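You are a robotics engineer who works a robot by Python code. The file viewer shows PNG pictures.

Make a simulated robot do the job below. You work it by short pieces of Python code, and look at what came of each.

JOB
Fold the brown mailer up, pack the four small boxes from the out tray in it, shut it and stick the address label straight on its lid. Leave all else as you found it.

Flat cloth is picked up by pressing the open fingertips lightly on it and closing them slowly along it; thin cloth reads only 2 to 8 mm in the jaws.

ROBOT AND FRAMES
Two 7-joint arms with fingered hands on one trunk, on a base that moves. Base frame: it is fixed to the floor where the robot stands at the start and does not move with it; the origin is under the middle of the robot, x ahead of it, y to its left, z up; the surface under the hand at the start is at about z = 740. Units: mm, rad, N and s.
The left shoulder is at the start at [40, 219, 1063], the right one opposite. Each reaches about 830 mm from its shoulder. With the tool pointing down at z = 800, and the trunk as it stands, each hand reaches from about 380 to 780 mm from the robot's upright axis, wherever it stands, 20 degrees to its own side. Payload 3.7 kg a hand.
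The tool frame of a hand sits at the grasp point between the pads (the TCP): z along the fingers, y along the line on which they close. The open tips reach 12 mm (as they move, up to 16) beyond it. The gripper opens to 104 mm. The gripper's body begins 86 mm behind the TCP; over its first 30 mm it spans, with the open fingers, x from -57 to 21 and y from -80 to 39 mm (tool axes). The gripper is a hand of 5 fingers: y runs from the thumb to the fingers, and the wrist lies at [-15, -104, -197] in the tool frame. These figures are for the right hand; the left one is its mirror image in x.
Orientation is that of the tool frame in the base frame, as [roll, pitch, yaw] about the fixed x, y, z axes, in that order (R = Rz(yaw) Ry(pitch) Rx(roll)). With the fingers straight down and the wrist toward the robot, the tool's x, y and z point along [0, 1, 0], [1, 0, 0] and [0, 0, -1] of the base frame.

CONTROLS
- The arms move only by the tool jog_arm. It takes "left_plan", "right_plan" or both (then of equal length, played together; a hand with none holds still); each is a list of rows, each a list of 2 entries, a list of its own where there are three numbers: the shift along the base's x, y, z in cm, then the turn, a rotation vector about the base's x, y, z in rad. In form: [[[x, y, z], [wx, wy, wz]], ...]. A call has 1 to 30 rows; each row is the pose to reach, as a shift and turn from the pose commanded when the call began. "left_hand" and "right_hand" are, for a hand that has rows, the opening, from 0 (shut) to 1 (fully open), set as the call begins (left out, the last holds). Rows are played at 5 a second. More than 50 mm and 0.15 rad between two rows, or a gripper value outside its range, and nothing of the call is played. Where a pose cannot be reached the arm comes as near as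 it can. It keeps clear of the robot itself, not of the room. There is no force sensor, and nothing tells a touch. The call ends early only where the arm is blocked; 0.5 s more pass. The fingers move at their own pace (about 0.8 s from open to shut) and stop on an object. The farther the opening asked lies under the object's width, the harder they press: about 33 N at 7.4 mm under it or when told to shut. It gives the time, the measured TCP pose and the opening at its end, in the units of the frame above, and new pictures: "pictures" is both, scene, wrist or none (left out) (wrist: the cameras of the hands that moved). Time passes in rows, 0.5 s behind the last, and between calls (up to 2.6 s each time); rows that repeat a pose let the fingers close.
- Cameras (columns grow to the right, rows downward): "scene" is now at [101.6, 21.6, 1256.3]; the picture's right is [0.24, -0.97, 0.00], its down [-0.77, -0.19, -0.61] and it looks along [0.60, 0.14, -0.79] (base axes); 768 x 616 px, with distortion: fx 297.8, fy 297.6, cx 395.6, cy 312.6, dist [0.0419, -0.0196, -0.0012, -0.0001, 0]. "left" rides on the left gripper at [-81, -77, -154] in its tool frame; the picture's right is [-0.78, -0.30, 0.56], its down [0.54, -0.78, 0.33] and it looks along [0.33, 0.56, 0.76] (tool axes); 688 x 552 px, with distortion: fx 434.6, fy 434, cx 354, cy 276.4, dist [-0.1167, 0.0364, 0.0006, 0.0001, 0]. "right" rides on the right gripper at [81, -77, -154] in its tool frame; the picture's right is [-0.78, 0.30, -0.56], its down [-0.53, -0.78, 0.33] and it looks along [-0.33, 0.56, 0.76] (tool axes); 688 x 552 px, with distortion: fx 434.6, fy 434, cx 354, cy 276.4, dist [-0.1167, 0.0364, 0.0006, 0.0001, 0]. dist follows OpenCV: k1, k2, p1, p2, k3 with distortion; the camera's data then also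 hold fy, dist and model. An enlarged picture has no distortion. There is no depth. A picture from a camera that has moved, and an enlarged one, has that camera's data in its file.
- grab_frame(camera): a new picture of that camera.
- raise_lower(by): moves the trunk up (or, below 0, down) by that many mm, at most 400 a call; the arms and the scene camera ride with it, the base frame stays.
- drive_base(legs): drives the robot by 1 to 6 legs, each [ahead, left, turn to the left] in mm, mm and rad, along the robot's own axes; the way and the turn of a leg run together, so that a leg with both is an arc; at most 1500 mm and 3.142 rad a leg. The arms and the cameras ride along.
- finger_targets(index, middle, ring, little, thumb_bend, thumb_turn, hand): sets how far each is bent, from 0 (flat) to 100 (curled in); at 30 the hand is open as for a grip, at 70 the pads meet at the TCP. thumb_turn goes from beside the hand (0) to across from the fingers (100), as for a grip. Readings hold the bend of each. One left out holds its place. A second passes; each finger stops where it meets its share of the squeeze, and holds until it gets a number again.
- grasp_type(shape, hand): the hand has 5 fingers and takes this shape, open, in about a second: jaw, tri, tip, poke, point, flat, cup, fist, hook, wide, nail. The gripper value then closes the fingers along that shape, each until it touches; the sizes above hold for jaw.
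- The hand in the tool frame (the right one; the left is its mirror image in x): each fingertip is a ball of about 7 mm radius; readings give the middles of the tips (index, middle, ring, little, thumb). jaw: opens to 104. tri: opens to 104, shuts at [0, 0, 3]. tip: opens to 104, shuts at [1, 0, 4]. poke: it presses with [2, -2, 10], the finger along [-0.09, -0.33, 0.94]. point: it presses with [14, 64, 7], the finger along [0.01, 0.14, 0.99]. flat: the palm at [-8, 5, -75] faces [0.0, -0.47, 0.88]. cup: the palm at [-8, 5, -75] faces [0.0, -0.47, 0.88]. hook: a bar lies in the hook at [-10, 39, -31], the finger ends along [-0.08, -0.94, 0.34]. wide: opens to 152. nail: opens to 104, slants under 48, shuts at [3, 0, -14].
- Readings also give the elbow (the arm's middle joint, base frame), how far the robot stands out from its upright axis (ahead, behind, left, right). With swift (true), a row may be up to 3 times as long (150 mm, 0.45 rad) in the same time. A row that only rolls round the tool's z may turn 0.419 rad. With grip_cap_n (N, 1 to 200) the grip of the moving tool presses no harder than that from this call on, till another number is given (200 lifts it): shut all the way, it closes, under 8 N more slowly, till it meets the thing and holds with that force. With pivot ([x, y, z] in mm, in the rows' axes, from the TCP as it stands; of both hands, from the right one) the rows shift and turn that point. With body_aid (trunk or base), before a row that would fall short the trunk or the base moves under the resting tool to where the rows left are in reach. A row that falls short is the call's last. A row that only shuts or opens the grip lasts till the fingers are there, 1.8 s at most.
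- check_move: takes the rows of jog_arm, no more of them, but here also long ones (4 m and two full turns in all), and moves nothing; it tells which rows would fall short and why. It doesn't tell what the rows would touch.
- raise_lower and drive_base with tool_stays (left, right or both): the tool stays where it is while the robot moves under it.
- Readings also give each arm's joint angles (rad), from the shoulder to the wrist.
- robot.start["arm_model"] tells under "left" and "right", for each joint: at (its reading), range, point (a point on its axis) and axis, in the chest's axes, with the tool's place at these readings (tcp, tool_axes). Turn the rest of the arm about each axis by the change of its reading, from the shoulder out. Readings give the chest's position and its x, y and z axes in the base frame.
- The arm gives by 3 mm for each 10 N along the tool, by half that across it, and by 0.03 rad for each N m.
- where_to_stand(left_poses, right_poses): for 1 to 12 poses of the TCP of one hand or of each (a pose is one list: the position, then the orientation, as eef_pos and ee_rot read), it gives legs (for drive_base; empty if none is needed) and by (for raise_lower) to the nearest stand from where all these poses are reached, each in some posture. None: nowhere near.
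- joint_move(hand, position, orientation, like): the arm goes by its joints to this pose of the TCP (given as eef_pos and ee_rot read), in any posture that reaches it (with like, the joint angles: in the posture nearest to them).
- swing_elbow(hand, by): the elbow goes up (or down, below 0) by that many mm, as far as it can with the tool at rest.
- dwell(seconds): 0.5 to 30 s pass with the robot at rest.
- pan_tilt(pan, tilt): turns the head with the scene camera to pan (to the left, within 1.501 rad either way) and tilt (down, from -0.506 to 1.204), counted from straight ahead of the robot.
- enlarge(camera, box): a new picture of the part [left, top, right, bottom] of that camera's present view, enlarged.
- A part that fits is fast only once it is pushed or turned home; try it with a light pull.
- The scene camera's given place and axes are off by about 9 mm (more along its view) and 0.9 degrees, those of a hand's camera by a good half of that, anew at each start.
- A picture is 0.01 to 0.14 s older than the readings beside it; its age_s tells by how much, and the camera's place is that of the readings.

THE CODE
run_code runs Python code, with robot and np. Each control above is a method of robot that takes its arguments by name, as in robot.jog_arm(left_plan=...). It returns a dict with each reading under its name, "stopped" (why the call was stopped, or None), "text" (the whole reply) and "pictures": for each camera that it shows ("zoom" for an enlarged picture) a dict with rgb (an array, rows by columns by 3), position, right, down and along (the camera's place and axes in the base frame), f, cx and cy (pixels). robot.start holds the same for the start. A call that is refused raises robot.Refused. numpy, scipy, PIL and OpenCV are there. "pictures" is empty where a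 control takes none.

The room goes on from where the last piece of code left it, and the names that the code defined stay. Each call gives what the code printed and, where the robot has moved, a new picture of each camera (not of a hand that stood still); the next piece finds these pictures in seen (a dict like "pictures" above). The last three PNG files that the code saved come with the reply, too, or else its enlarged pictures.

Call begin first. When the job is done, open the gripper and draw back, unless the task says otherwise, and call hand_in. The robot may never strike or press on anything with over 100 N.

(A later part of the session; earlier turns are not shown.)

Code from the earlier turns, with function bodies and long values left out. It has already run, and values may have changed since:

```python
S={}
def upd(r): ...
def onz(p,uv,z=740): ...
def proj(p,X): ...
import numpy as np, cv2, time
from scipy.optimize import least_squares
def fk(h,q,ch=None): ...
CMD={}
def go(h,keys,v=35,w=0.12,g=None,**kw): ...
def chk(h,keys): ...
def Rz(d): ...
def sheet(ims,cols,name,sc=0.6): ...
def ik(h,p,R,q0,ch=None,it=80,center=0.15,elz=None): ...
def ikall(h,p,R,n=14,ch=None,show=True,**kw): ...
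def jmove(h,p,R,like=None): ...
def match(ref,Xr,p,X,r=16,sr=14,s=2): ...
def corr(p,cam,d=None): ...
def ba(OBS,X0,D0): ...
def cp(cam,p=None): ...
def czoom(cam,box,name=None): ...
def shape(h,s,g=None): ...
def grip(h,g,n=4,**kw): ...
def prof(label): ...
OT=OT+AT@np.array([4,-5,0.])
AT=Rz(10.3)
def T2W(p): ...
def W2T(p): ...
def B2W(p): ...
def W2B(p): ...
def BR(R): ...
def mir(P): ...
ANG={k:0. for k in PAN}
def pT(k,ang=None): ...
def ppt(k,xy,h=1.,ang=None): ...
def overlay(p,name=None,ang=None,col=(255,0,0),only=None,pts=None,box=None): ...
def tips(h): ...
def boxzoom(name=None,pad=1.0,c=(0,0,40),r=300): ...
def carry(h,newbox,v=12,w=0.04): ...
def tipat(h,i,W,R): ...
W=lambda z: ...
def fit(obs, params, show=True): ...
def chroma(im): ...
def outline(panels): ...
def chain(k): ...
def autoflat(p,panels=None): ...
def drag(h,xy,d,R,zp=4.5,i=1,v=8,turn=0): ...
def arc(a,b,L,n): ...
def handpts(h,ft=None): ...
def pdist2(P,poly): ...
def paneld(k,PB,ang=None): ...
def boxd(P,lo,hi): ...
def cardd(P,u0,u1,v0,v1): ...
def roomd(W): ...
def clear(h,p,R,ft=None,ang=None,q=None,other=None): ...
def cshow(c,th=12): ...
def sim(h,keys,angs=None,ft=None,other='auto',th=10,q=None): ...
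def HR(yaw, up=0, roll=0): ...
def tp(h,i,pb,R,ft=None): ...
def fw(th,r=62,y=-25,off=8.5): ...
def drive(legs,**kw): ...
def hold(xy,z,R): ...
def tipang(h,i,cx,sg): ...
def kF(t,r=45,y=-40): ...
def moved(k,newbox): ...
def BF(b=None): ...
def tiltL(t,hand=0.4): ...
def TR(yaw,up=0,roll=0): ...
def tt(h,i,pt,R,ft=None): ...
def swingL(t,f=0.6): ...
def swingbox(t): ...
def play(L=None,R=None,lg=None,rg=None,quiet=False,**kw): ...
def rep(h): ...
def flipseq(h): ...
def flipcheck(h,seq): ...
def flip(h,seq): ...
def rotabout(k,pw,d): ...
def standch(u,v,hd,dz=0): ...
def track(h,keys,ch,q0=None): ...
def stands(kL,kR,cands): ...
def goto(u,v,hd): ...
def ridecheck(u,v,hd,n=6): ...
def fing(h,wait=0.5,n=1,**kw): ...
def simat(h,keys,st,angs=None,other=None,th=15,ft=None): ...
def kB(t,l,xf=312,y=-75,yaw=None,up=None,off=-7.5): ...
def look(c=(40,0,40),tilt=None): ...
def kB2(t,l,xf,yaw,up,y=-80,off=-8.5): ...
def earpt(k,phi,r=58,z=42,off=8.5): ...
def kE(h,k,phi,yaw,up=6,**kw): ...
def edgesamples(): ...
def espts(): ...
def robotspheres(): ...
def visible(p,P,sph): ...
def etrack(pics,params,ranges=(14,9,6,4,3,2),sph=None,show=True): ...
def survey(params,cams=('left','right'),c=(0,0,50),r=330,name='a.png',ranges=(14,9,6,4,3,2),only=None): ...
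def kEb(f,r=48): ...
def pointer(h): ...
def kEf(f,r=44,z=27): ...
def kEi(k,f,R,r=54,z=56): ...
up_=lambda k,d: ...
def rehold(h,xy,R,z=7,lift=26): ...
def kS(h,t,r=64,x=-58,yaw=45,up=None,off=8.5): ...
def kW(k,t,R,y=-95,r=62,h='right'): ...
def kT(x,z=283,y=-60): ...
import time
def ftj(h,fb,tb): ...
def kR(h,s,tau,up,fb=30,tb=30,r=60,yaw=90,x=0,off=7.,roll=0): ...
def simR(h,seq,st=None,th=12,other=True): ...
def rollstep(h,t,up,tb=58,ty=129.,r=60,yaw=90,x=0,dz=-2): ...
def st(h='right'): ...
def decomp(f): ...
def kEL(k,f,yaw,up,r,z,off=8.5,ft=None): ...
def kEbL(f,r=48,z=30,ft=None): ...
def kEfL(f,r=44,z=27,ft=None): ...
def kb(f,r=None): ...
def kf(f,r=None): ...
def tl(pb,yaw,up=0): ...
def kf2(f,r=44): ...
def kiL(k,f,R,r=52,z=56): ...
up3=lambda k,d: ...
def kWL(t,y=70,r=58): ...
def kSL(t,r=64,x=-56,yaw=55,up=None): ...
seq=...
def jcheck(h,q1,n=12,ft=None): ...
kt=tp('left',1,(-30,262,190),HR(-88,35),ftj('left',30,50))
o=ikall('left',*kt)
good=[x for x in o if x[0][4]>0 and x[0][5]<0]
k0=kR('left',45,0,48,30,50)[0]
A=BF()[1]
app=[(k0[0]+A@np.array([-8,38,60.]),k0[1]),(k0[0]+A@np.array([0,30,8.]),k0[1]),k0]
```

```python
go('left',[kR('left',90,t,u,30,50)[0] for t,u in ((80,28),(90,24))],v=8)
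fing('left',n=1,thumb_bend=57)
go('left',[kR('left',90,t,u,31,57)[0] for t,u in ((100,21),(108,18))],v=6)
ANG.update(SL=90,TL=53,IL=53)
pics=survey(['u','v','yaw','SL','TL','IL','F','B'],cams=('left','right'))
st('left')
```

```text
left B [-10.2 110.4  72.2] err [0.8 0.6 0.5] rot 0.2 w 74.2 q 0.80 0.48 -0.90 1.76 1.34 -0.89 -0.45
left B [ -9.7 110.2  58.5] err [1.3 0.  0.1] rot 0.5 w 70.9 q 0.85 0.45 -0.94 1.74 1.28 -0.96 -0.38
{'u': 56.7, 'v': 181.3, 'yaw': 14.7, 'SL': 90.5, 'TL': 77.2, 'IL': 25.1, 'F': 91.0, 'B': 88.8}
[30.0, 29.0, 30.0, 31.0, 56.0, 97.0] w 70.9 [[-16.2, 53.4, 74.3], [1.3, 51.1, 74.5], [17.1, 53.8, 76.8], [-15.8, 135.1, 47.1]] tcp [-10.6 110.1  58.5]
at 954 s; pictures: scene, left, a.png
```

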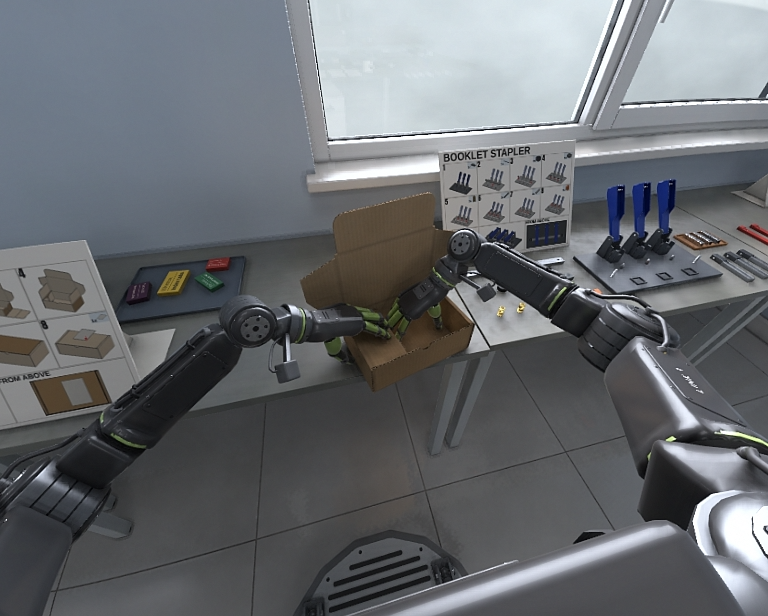

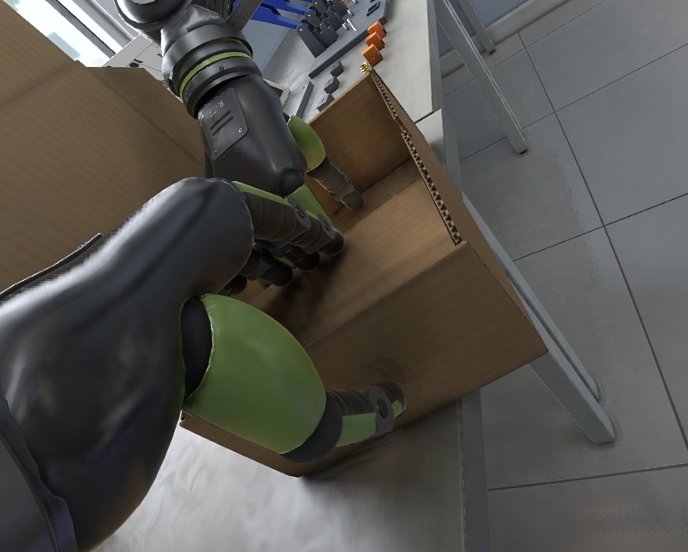

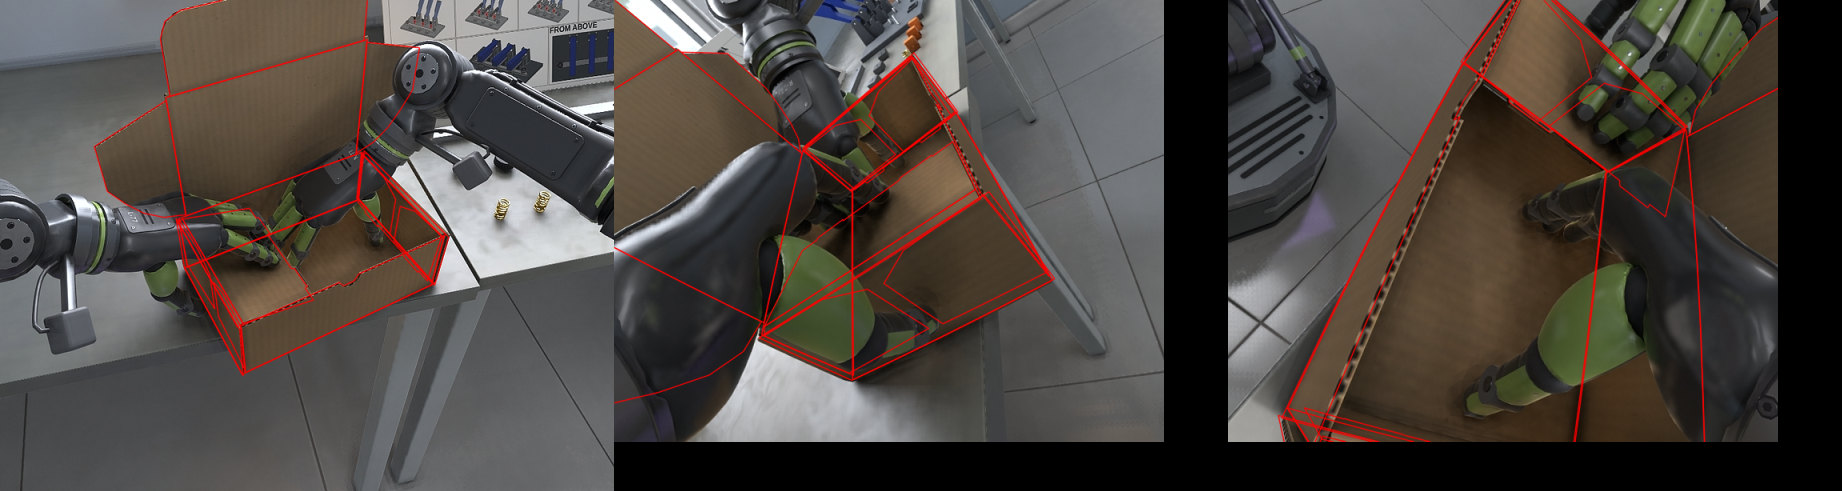

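```python
try:
    for t,u,tb in ((116,16,58),(124,14,58),(132,12,58),(140,9,58),(148,6,59),(154,5,61),(160,3,63),(166,0,65)): rollstep('left',t,u,tb=tb,ty=128.5 if t<150 else 127.5,dz=0)
except Exception as e: print('ERR',repr(e))
pics=survey(['u','v','yaw','SL','TL','IL','F','B'],cams=('left','right'))
st('left')
```

```text
116 fb 36 [36.0, 38.0, 36.0, 35.0, 50.0, 98.0] tip [ 0.9 59.  64.7] thumb [-15.  130.5  44.3]
124 fb 39 [37.0, 37.0, 38.0, 37.0, 50.0, 98.0] tip [ 0.8 56.5 56.8] thumb [-16.1 129.6  38.4]
132 fb 43 [44.0, 43.0, 42.0, 41.0, 51.0, 98.0] tip [-0.5 64.3 47.8] thumb [-16.  129.4  35.2]
140 fb 47 [46.0, 46.0, 46.0, 44.0, 53.0, 98.0] tip [ 1.4 68.1 42.7] thumb [-15.7 130.6  33.2]
148 fb 51 [42.0, 42.0, 49.0, 44.0, 55.0, 98.0] tip [ 3.  62.5 38.8] thumb [-13.8 128.9  31.3]
154 fb 54 [51.0, 53.0, 53.0, 49.0, 60.0, 98.0] tip [ 3.1 77.8 35. ] thumb [-15.8 129.3  28.1]
160 fb 56 [54.0, 54.0, 55.0, 51.0, 63.0, 98.0] tip [ 0.8 86.  28.7] thumb [-16.  130.1  27.5]
166 fb 58 [58.0, 58.0, 58.0, 54.0, 64.0, 100.0] tip [ 1.5 91.3 23.7] thumb [-13.  128.   26.4]
{'u': 55.8, 'v': 183.5, 'yaw': 14.8, 'SL': 89.0, 'TL': 59.5, 'IL': 95.0, 'F': 91.9, 'B': 88.6}
[58.0, 58.0, 58.0, 54.0, 64.0, 100.0] w 22.1 [[-15.4, 88.7, 24.7], [2.0, 88.9, 23.7], [18.2, 86.8, 28.6], [-12.5, 125.6, 26.4]] tcp [ -9.2 110.1  29.8]
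at 973 s; pictures: scene, left, a.png
```

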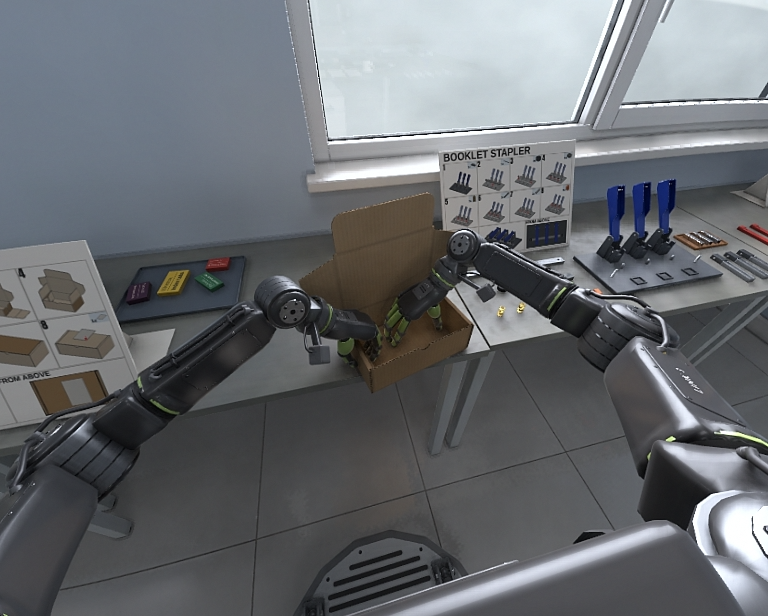

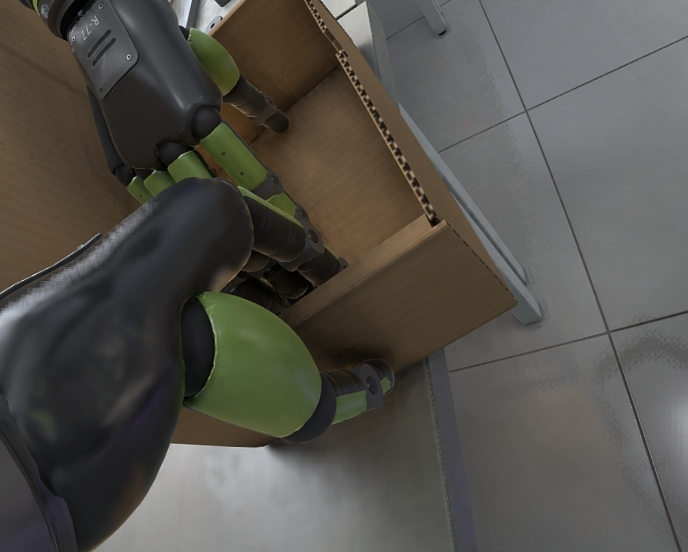

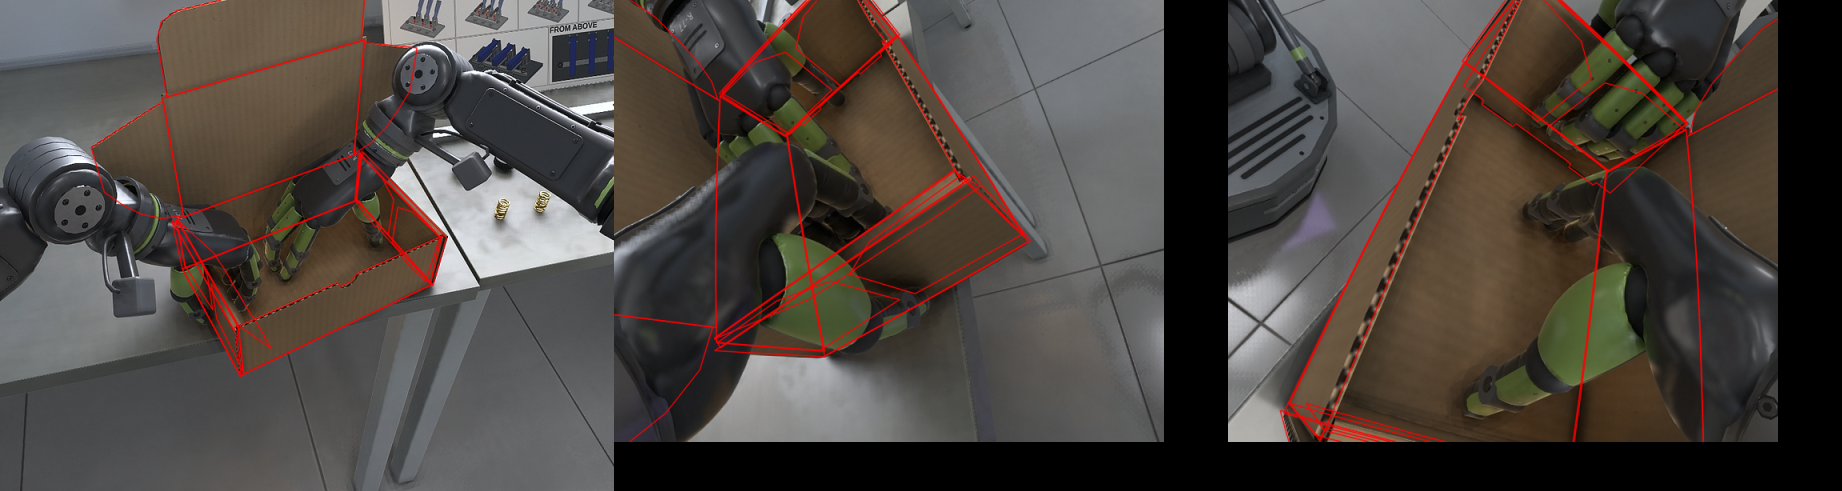

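```python
go('left',[(B2W([-10,111.5,24]),HR(-90,0))],v=3,quiet=True)
k=(B2W([-10,114,24]),HR(-90,0))
play(L=[CMD['left']]*2+[k]*7,lg=0.0,grip_cap_n=200); st('left')
upd(robot.dwell(seconds=1.5)); st('left')
z1=czoom('right',[280,20,560,250]); z2=czoom('left',[280,150,560,400])
sheet([z1['rgb'],z2['rgb']],2,'a.png',sc=1)
```

```text
left B [ -6.4 115.2  26. ] err [3.6 1.2 2. ] rot 0.3 w 11.3 q 0.98 0.35 -1.07 1.62 1.18 -1.19 -0.27
[67.0, 67.0, 67.0, 68.0, 66.0, 100.0] w 11.3 [[-15.4, 103.1, 23.4], [4.4, 102.5, 23.6], [20.9, 103.6, 27.4], [-6.1, 121.0, 26.4]] tcp [ -6.4 115.2  26. ]
[68.0, 67.0, 67.0, 69.0, 66.0, 100.0] w 11.4 [[-14.6, 102.4, 23.2], [3.4, 101.3, 23.2], [18.9, 102.5, 27.2], [-6.2, 120.4, 26.1]] tcp [ -8.4 114.2  25.9]
at 980 s; pictures: scene, left, a.png
```

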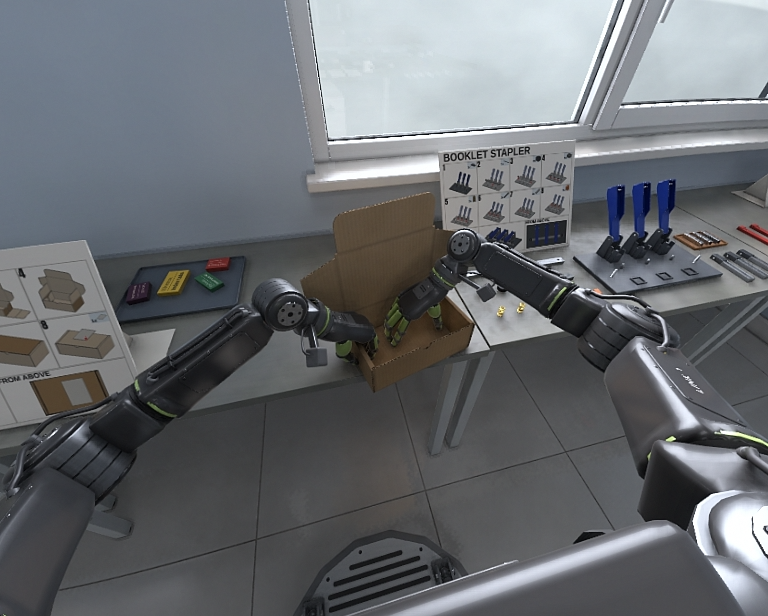

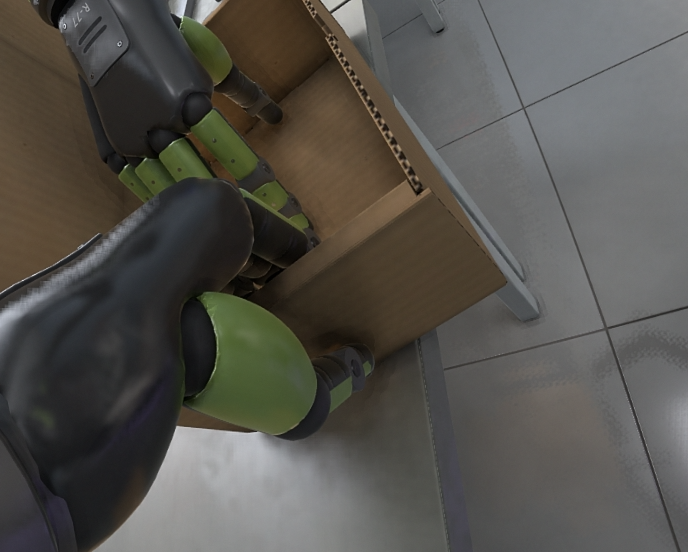

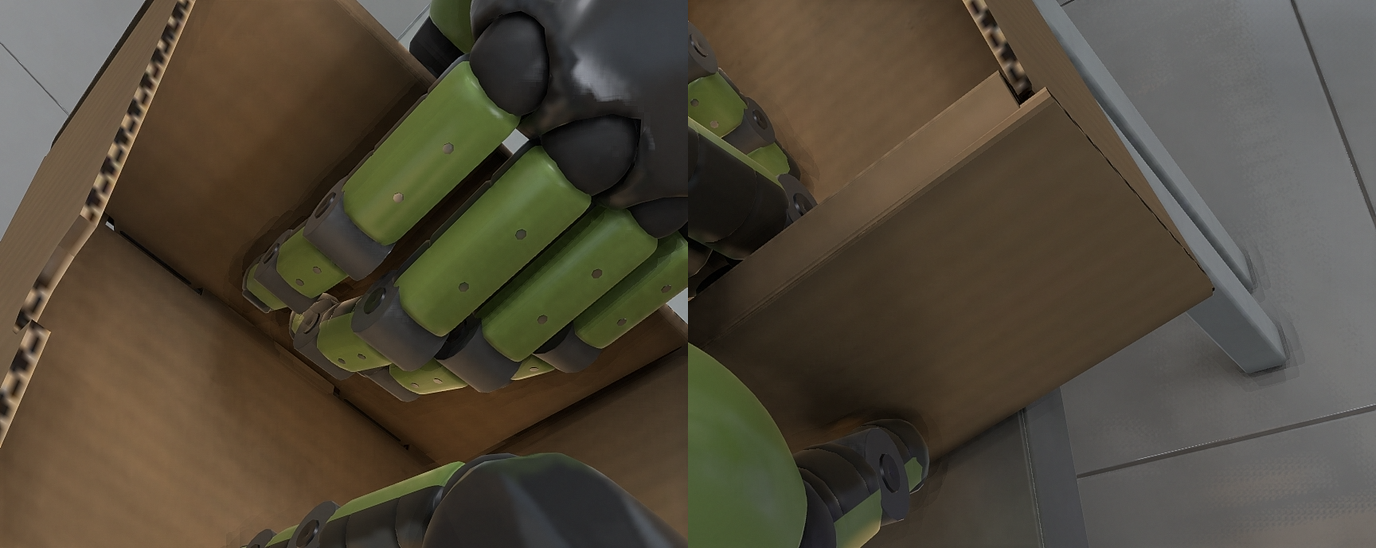

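```python
play(L=[CMD['left']]*5,lg=0.4); st('left')
ANG.update(SL=90,TL=90,IL=90,eFL=90,eBL=90)
survey(['u','v','yaw','F','B'],cams=('left','right'),name=None)
R=HR(-90,0)
go('left',[(B2W([-10,114,60]),R),(B2W([-10,114,106]),R)],v=20,quiet=True)
za=czoom('right',[300,90,490,240])
f54=ftj('left',54,54)
go('left',[tp('left',1,(8,114,100),R,f54)],v=12,quiet=True)
for z in (90,86,83.5):
    go('left',[tp('left',1,(8,114,z),R,f54)],v=4); 
zb=czoom('right',[300,90,490,240])
go('left',[tp('left',1,(8,114,130),R,f54)],v=15,quiet=True)
zc=czoom('right',[300,90,490,240])
sheet([za['rgb'],zb['rgb'],zc['rgb']],3,'a.png',sc=0.9)
```

```text
left B [ -9.6 114.5  24.3] err [0.4 0.5 0.3] rot 0.3 w 40.7 q 0.98 0.35 -1.08 1.62 1.18 -1.19 -0.27
[54.0, 55.0, 55.0, 54.0, 55.0, 100.0] w 40.7 [[-16.3, 86.8, 20.4], [0.5, 87.3, 21.3], [17.4, 86.6, 24.1], [-9.6, 143.0, 21.4]] tcp [ -9.6 114.5  24.3]
{'u': 55.8, 'v': 180.2, 'yaw': 15.1, 'F': 91.8, 'B': 88.4}
left B [ -2.  143.2  95. ] err [1.  0.9 1. ] rot 0.2 w 40.6 q 1.07 0.41 -0.99 1.71 1.27 -1.33 -0.21
left B [ -2.4 143.2  94.9] err [0.6 0.9 4.9] rot 0.8 w 40.8 q 1.06 0.41 -0.99 1.72 1.27 -1.32 -0.21
left B [ -1.8 141.7  93.3] err [ 1.2 -0.6  5.8] rot 1.0 w 41.7 q 1.06 0.41 -0.99 1.71 1.27 -1.31 -0.21
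at 992 s; pictures: scene, left, a.png
```

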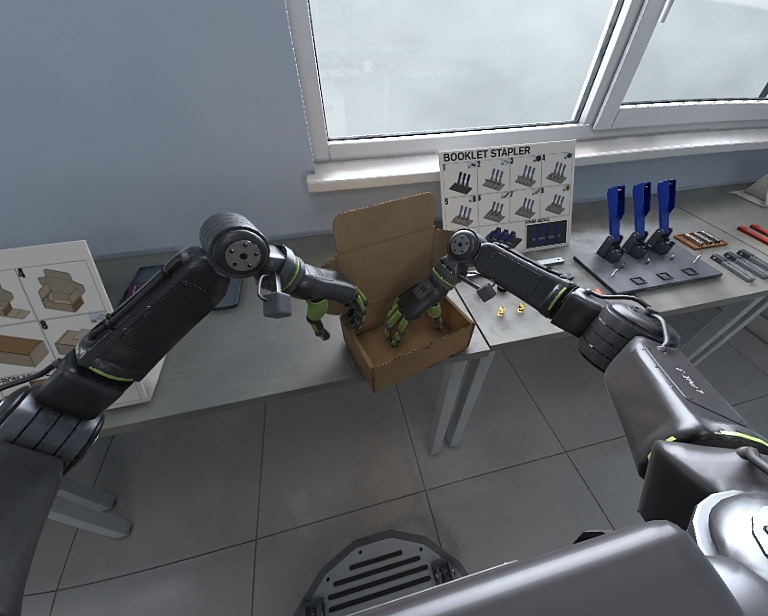

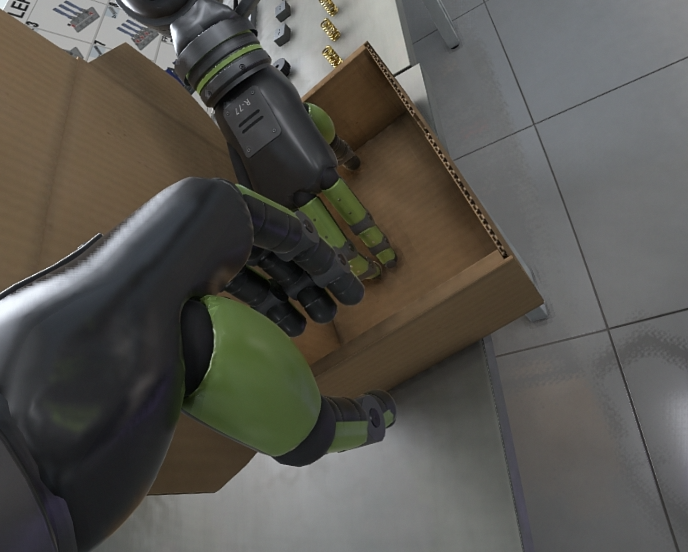

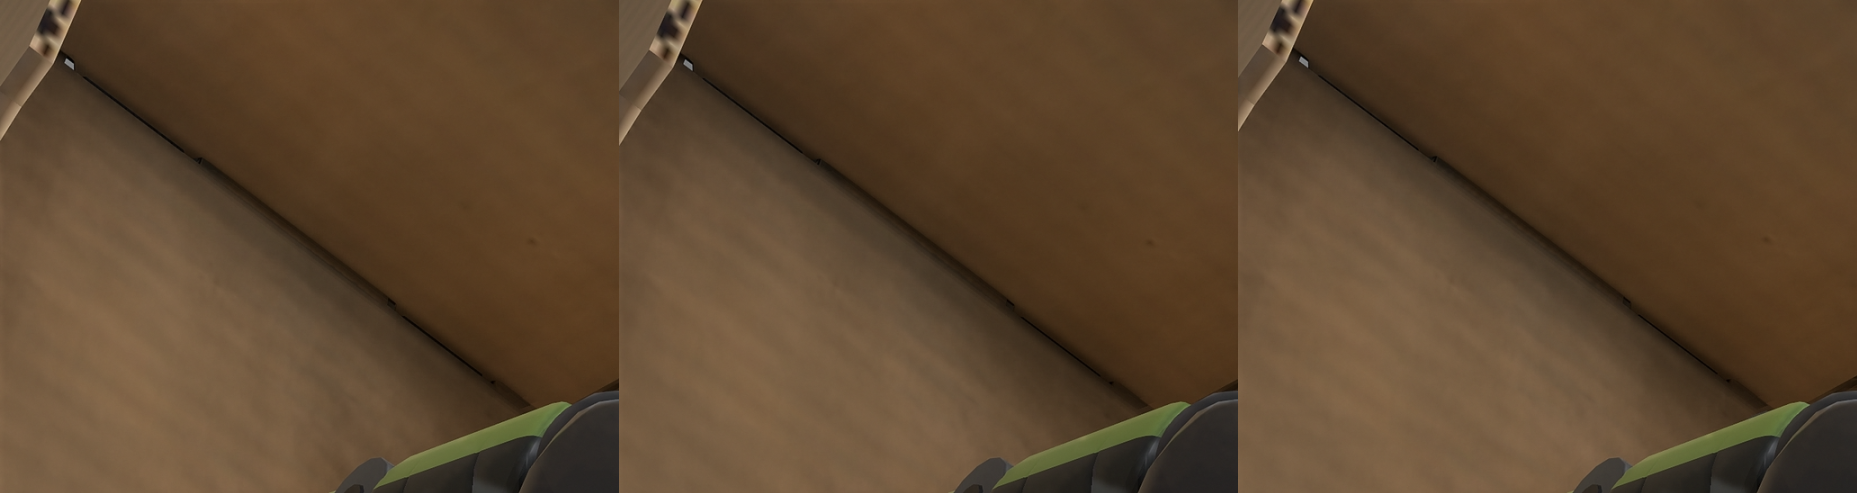

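```python
go('left',[tp('left',1,(12,112.5,97),R,f54)],v=12,quiet=True)
go('left',[tp('left',1,(12,112.5,81),R,f54)],v=3); upd(robot.dwell(seconds=0.5))
zb=czoom('right',[300,90,490,240]); zl=czoom('left',[280,150,560,400])
go('left',[tp('left',1,(12,112.5,130),R,f54)],v=15,quiet=True)
zd=czoom('right',[300,90,490,240])
sheet([zc['rgb'],zd['rgb'],zl['rgb']],3,'a.png',sc=0.9)
```

```text
left B [  1.1 139.7  91.5] err [ 0.1 -1.1  6.5] rot 1.2 w 40.9 q 1.06 0.40 -0.98 1.70 1.27 -1.31 -0.23
at 998 s; pictures: scene, left, a.png
```

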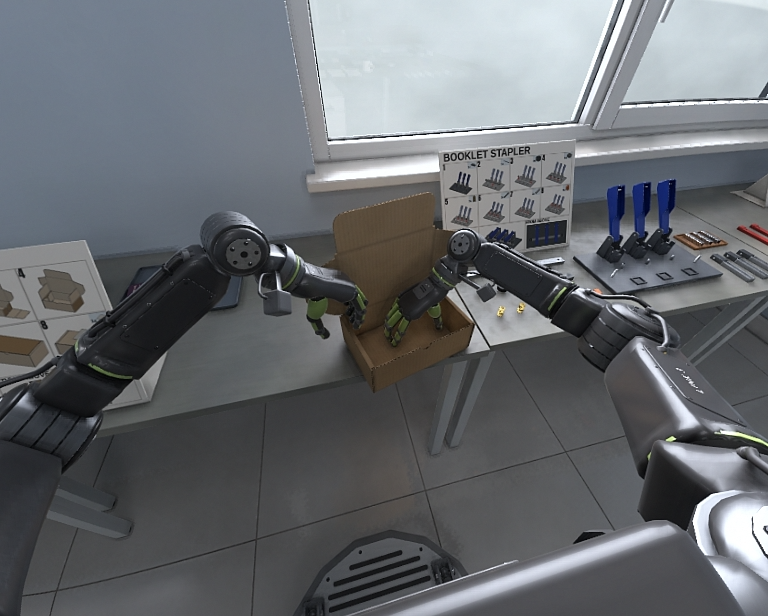

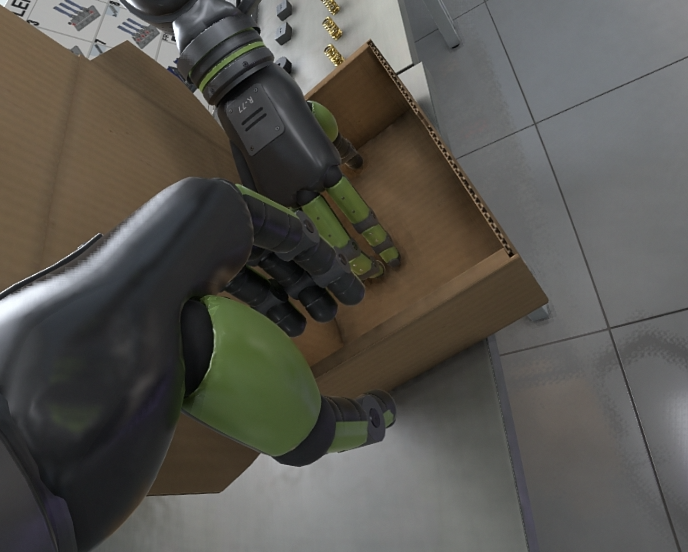

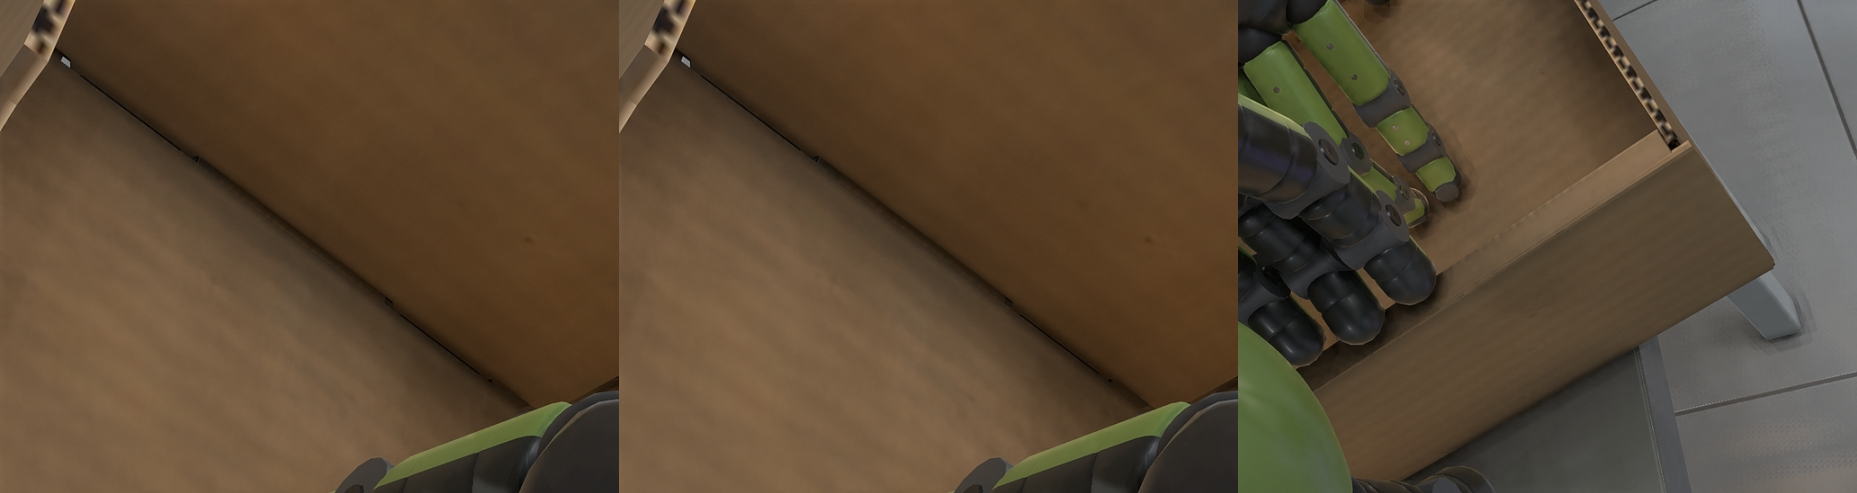

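```python
p,R=CMD['right']
go('right',[(p+[0,0,25],R),hold((-5,-30),112,HR(85,-1)),hold((-60,-150),150,HR(65,-1)),hold((-130,-230),170,HR(40,-1))],v=22,w=0.1)
survey(['u','v','yaw','F','B','lid'],cams=('left','right'),name=None)
Rp=HR(0,0)
keys=[(B2W([-60,100,140]),HR(-50,0)),(B2W([-77,15,120]),Rp),(B2W([-77,15,38]),Rp)]
sim('left',keys,th=15)
NB=dict(u=135.,v=330.,yaw=2.,z=0,pitch=0,roll=0)
print(chk('left',keys+[moved(keys[-1],NB)])[:300])
```

```text
right B [-131.2 -229.7  172.3] err [-1.2  0.3  2.3] rot 0.3 w 97.7 q 1.13 1.40 -0.91 1.62 1.94 -1.34 -0.77
{'u': 57.5, 'v': 180.4, 'yaw': 15.1, 'F': 91.8, 'B': 88.8, 'lid': 0.0}
0 e0 m0.54 
1 e0 m0.17 
2 e0 m0.16 
every row is in reach
left fingertips at the last pose, as now bent (base frame): [[405.0, -51.0, 773.0], [402.0, -34.0, 774.0], [398.0, -18.0, 778.0], [398.0, -2.0, 791.0], [349.0, -57.0, 775.0]]
at 1007 s; pictures: scene, right, 1251_zoom.png
```

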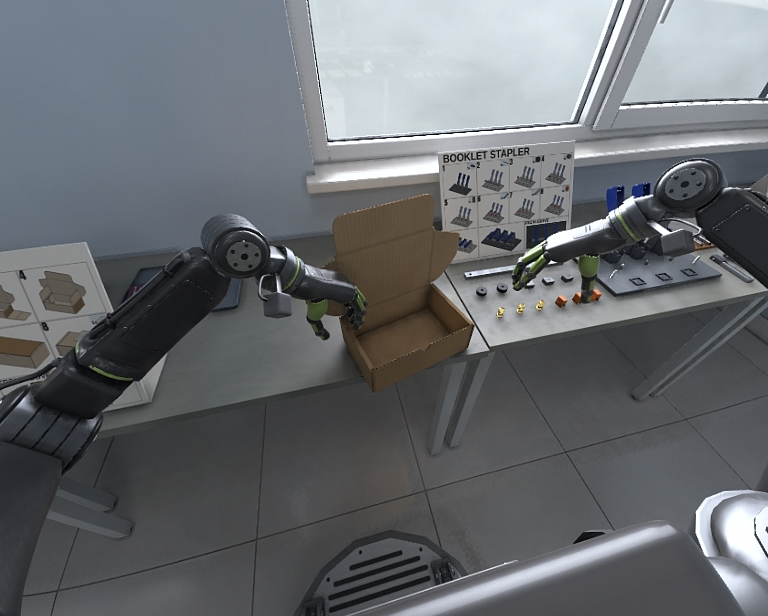

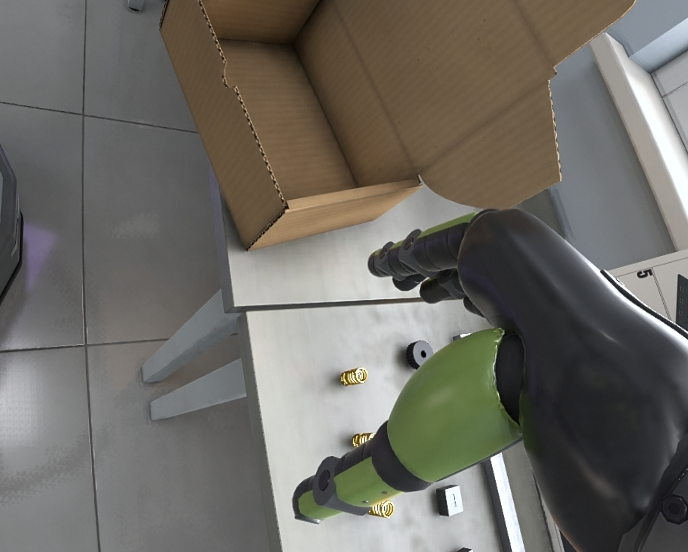

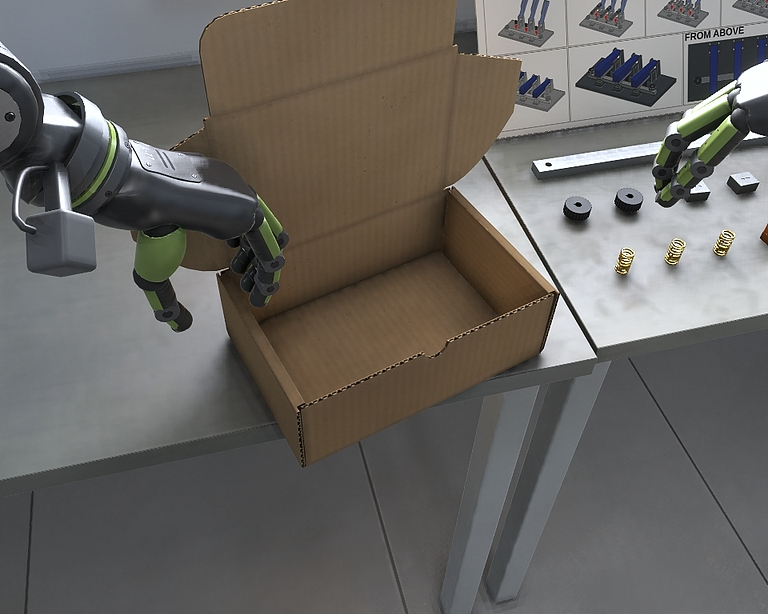

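```python
keys=[(B2W([-60,100,140]),HR(-50,0)),(B2W([-77,10,120]),Rp),(B2W([-76,10,38]),Rp)]
go('left',keys,v=22,w=0.09)
play(L=[CMD['left']]*9,lg=0.0,grip_cap_n=14,quiet=True); st('left')
survey(['u','v','yaw'],cams=('left','right'),name=None)
carry('left',NB,v=7,w=0.02)
play(L=[CMD['left']]*6,lg=0.35,grip_cap_n=200,quiet=True)
p,R=CMD['left']
go('left',[(p+[0,0,90],R),(B2W([-100,150,200]),HR(-20,0))],v=22,quiet=True)
look()
pics=survey(['u','v','yaw','F','B','lid'],cams=('left','right'))
```

```text
left B [-76.6  10.3  37.9] err [-0.6  0.3 -0.1] rot 0.4 w 40.0 q 1.39 -0.24 -1.67 1.42 0.80 -1.73 1.92
[69.0, 71.0, 71.0, 72.0, 69.0, 100.0] w 0.2 [[-72.5, 4.3, 33.8], [-73.5, 21.3, 36.0], [-74.6, 38.4, 37.7], [-86.6, 10.0, 34.7]] tcp [-76.6  10.4  38.1]
{'u': 53.0, 'v': 181.5, 'yaw': 17.4}
left B [ 56.5 147.9  39.2] err [-0.   1.6  1.2] rot 0.2 w 0.2 q 1.39 0.36 -1.62 1.75 0.74 -1.40 1.48
{'u': 136.4, 'v': 331.6, 'yaw': 2.0, 'F': 91.9, 'B': 87.8, 'lid': 0.7}
at 1031 s; pictures: scene, left, a.png
```

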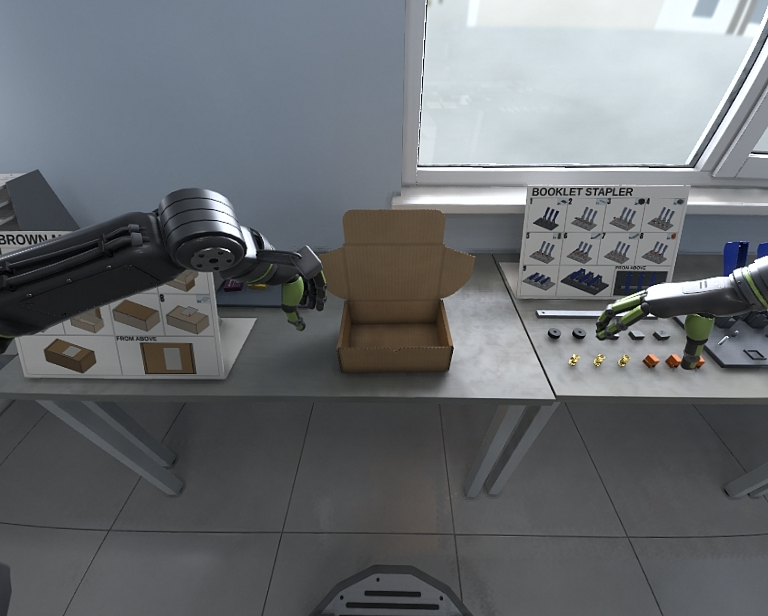

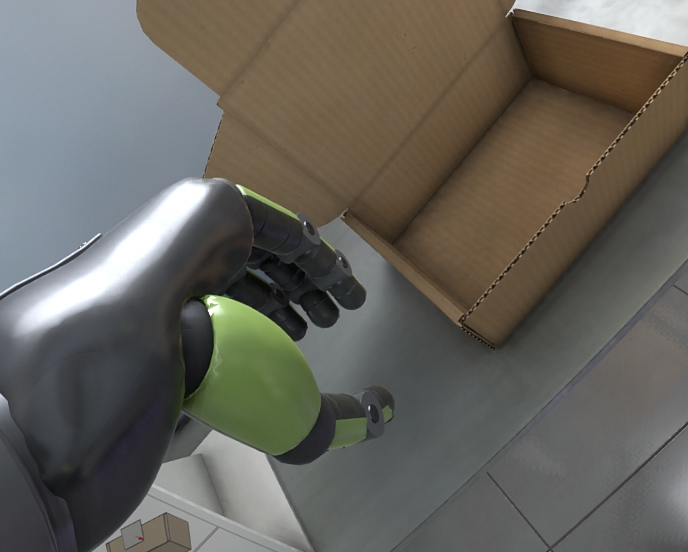

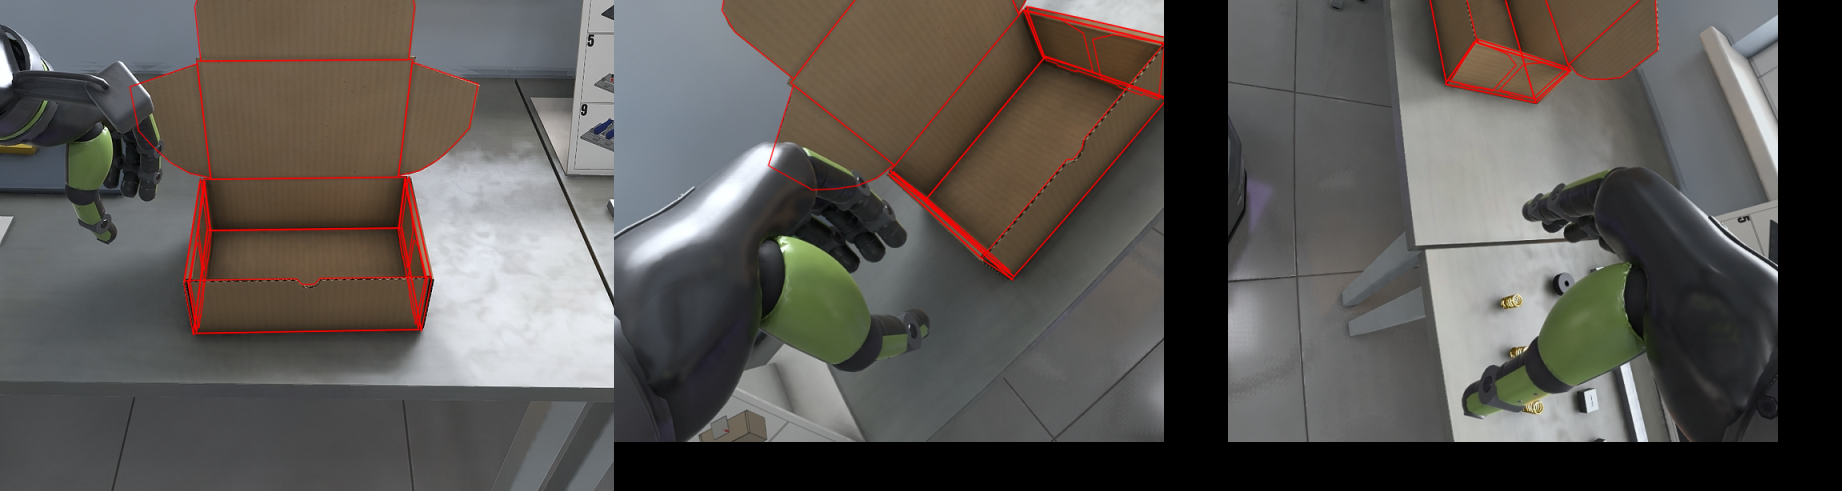

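```python
go('left',[(T2W([-60,560,110]),TR(-25,0))],v=25)
def lookT(pt):
    x,y,th=S['robot x, y, heading']; W=T2W(pt); d=W[:2]-np.array([x,y])
    pan=np.arctan2(d[1],d[0])-th; tl=min(1.2,np.arctan2(S['chest position'][2]+190-W[2],np.linalg.norm(d)-100))
    upd(robot.pan_tilt(pan=float(pan),tilt=float(tl)))
def zoomT(pt,r,cam='scene',name=None):
    p=cp(cam); W=T2W(pt); uv=proj(p,W)[0]; w=r*p['f']/np.linalg.norm(W-p['position']); H,Wd=p['rgb'].shape[:2]
    return czoom(cam,[max(0,uv[0]-w),max(0,uv[1]-0.8*w),min(Wd,uv[0]+w),min(H,uv[1]+0.8*w)],name)
lookT((400,700,0))
TZ1=zoomT((410,730,10),190,name='a.png')
```

```text
left B [-187.9  235.4  110.7] err [0.3 0.1 0.7] rot 0.3 w 36.3 q 1.40 1.37 -1.45 2.37 1.12 -1.03 0.68
at 1037 s; pictures: scene, left, a.png
```

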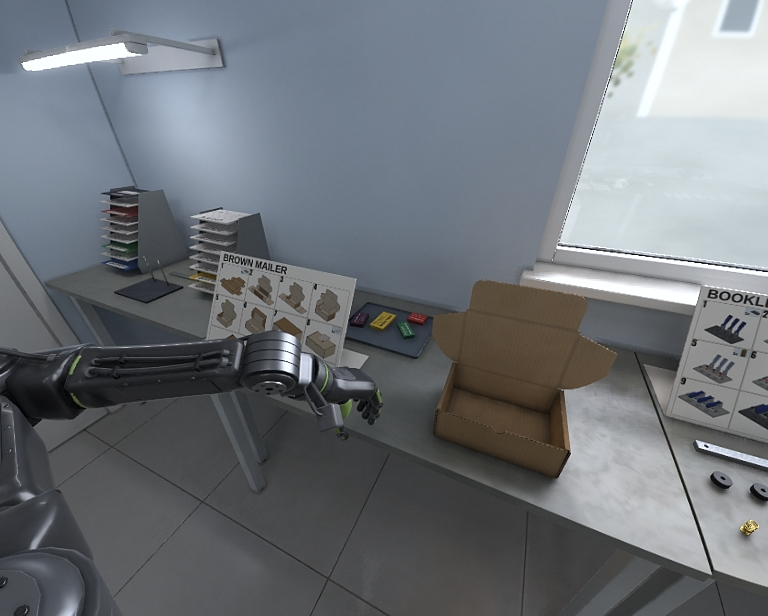

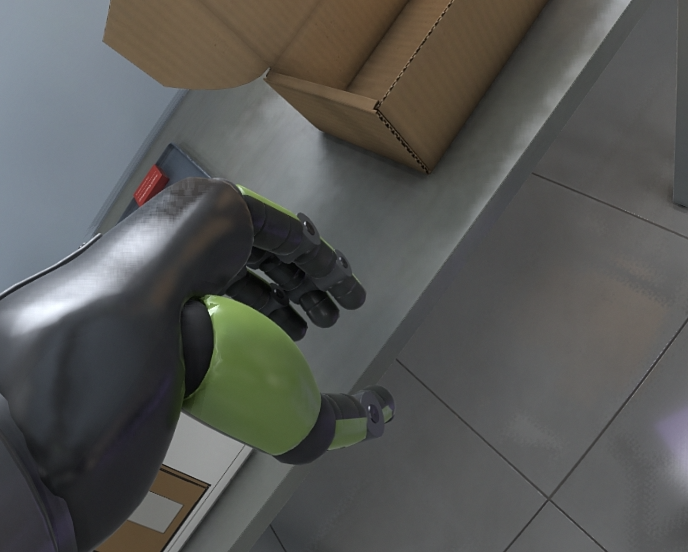

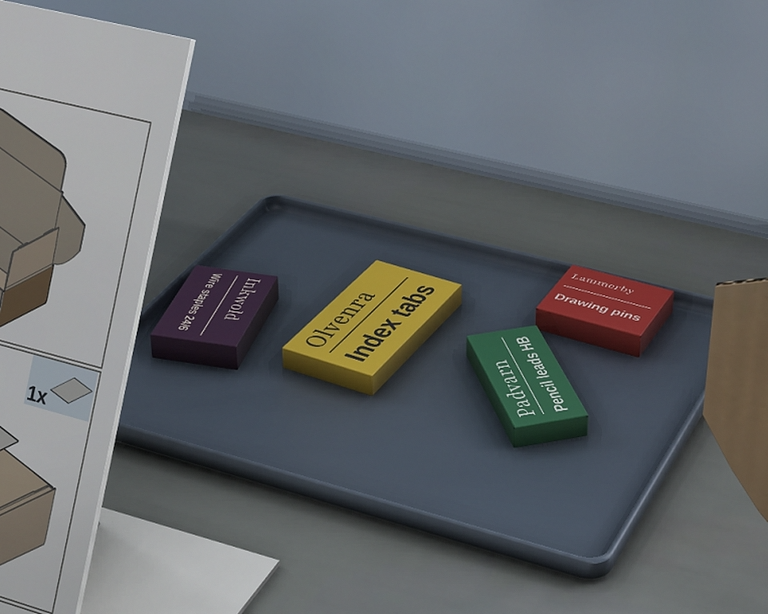

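```python
src='''
IT={}
def itpts(x,z0=3):
    u,v,a,L,W,H=x; R=Rz(a)
    return np.array([np.array([u,v,z0])+R@np.array([sx*L/2,sy*W/2,h*H]) for h in (1,0) for sx,sy in ((1,1),(1,-1),(-1,-1),(-1,1))])
def itfit(obs,x0,z0=3,fixdim=False):
    def full(x): return np.r_[x,x0[3:]] if fixdim else x
    def f(x):
        P=itpts(full(x),z0)@AT.T+OT
        return np.concatenate([proj(p,P[i])[0]-np.array(uv) for p,i,uv in obs])
    s=least_squares(f,x0[:3] if fixdim else x0); return full(s.x),np.abs(s.fun).max()
def itdraw(p,names=None,z0=3):
    im=np.ascontiguousarray(p['rgb']).copy()
    for n in names or IT:
        uv=proj(p,itpts(IT[n],z0)@AT.T+OT)
        for i in range(4):
            for a,b in ((i,(i+1)%4),(i,i+4)): cv2.line(im,tuple((uv[a]*16).astype(int)),tuple((uv[b]*16).astype(int)),(0,255,255),1,cv2.LINE_AA,4)
    return im
'''
exec(src); open('lib10.py','w').write(src)
C={'purple':[(193,265),(278,276),(238,345),(151,335),None,None,(238,368),(152,358)],
'yellow':[(377,260),(463,284),(372,377),(282,348),None,None,(373,395),(284,368)],
'green':[(467,335),(537,326),(588,415),(515,428),None,None,(586,435),(514,447)],
'red':[(570,265),(675,291),(642,335),(536,307),None,None,(640,356),(537,328)]}
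ITO={}
for n,c in C.items():
    ITO[n]=[(TZ1,i,uv) for i,uv in enumerate(c) if uv]
    IT[n],e=itfit(ITO[n],np.array([400,720,10,60,45,15.])); print(n,IT[n].round(1),round(e,1))
z=B2W([0,0,10])[2]
for uv in ((272,197),(604,563),(125,428)): print(W2T(onz(TZ1,uv,750))[0].round())
print(W2T(onz(TZ1,(279,560),743))[0].round())
```

```text
purple [371.4 805.4  11.5  65.   44.1  13.3] 1.2
yellow [398.2 730.6  -3.8  92.2  49.6  11. ] 0.7
green [382.  643.7  39.6  77.4  35.1  11.1] 0.7
red [457.4 631.5  -1.8  44.1  56.1  12.4] 1.3
[487. 836.  10.]
[274. 564.  10.]
[272. 796.  10.]
[227. 693.   3.]
at 1037 s; pictures: none, as the robot has not moved
```

```python
def gpose(n,yaw,roll=0,h='left',z=15,dx=-5):
    R=TR(yaw,0,roll); return (T2W([IT[n][0],IT[n][1],z])+R[:,0]*dx*(1 if h=='left' else -1),R)
def evalstand(h,k,c,ft=None):
    ch=standch(*c); best=(-9,None,None)
    old=S['chest position'],S['chest axes']; S['chest position'],S['chest axes']=ch[0],ch[1].T
    try:
        q,e,m,pts=ik(h,k[0],k[1],[1.4,0.6,-1.3,1.5,1.5,-1.3,0.0],ch,it=36)
        if e>3: return None
        cl=clear(h,k[0],k[1],ft,None,q); d=min((v[0],kk+':'+v[1]) for kk,v in cl.items() if kk not in('table','tray'))
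        return round(float(min(m,q[3]-0.3)),2),round(d[0]),d[1],q
    finally: S['chest position'],S['chest axes']=old
G={'purple-78':gpose('purple',-78.5),'purple11':gpose('purple',11.5),'yellow-94':gpose('yellow',-93.8),'yellow-4':gpose('yellow',-3.8),'green-50':gpose('green',-50.4),'red-92':gpose('red',-91.8)}
t0=time.time(); RES={}
for c in [(u,v,hd,dz) for u in (-280,) for v in (400,520,640,760) for hd in (-60,-40,-20,0) for dz in (0,130)]:
    RES[c]={g:evalstand('left',k,c,ftj('left',48,48)) for g,k in G.items()}
for g in G:
    o=sorted([(min(r[g][0]*100,r[g][1]),c,r[g][:3]) for c,r in RES.items() if r[g]],reverse=True)
    print(g,[(c,r) for _,c,r in o[:5]])
print(time.time()-t0,S['chest position'],S['stands out'])
```

```text
purple-78 [((-280, 760, -60, 0), (0.62, -20, 'cardL:fore')), ((-280, 640, -40, 0), (0.53, -28, 'cardL:fore')), ((-280, 760, -40, 130), (0.88, -29, 'cardL:fore')), ((-280, 640, -40, 130), (0.77, -29, 'cardL:fore')), ((-280, 520, -40, 0), (0.29, -31, 'cardL:fore'))]
purple11 [((-280, 760, -60, 130), (0.75, 6, 'cardL:fore')), ((-280, 640, -60, 130), (0.58, 3, 'cardL:fore')), ((-280, 760, -60, 0), (0.5, -14, 'cardL:fore')), ((-280, 520, -40, 130), (0.98, -19, 'cardL:fore')), ((-280, 400, -40, 130), (0.93, -19, 'cardL:fore'))]
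yellow-94 [((-280, 760, -60, 0), (0.46, 10, 'cardL:upper')), ((-280, 760, -60, 130), (0.78, 9, 'cardL:fore')), ((-280, 520, -40, 130), (0.14, -19, 'cardL:fore')), ((-280, 640, -60, 0), (0.51, -24, 'cardL:fore')), ((-280, 760, -40, 130), (0.45, -27, 'cardL:fore'))]
yellow-4 [((-280, 640, -60, 130), (0.85, 25, 'cardL:fore')), ((-280, 760, -60, 130), (0.89, 22, 'cardL:fore')), ((-280, 520, -60, 130), (0.22, 13, 'cardL:fore')), ((-280, 760, -60, 0), (0.64, -1, 'cardL:fore')), ((-280, 640, -60, 0), (0.6, -3, 'cardL:fore'))]
green-50 [((-280, 520, -60, 130), (0.86, 44, 'cardL:fore')), ((-280, 400, -60, 130), (0.88, 42, 'cardL:fore')), ((-280, 640, -60, 130), (0.96, 41, 'cardL:fore')), ((-280, 760, -60, 130), (1.02, 34, 'cardL:fore')), ((-280, 640, -60, 0), (0.69, 12, 'cardL:fore'))]
red-92 [((-280, 520, -60, 0), (0.16, 2, 'cardL:upper')), ((-280, 760, -60, 130), (0.17, -10, 'cardL:upper')), ((-280, 640, -60, 130), (0.3, -10, 'cardL:upper')), ((-280, 640, -60, 0), (0.44, -10, 'cardL:upper')), ((-280, 520, -60, 130), (-0.1, 8, 'cardL:upper'))]
11.088992357254028 [-119.0, -155.1, 1063.5] [517.0, 399.0, 591.0, 588.0]
at 1037 s; pictures: none, as the robot has not moved
```

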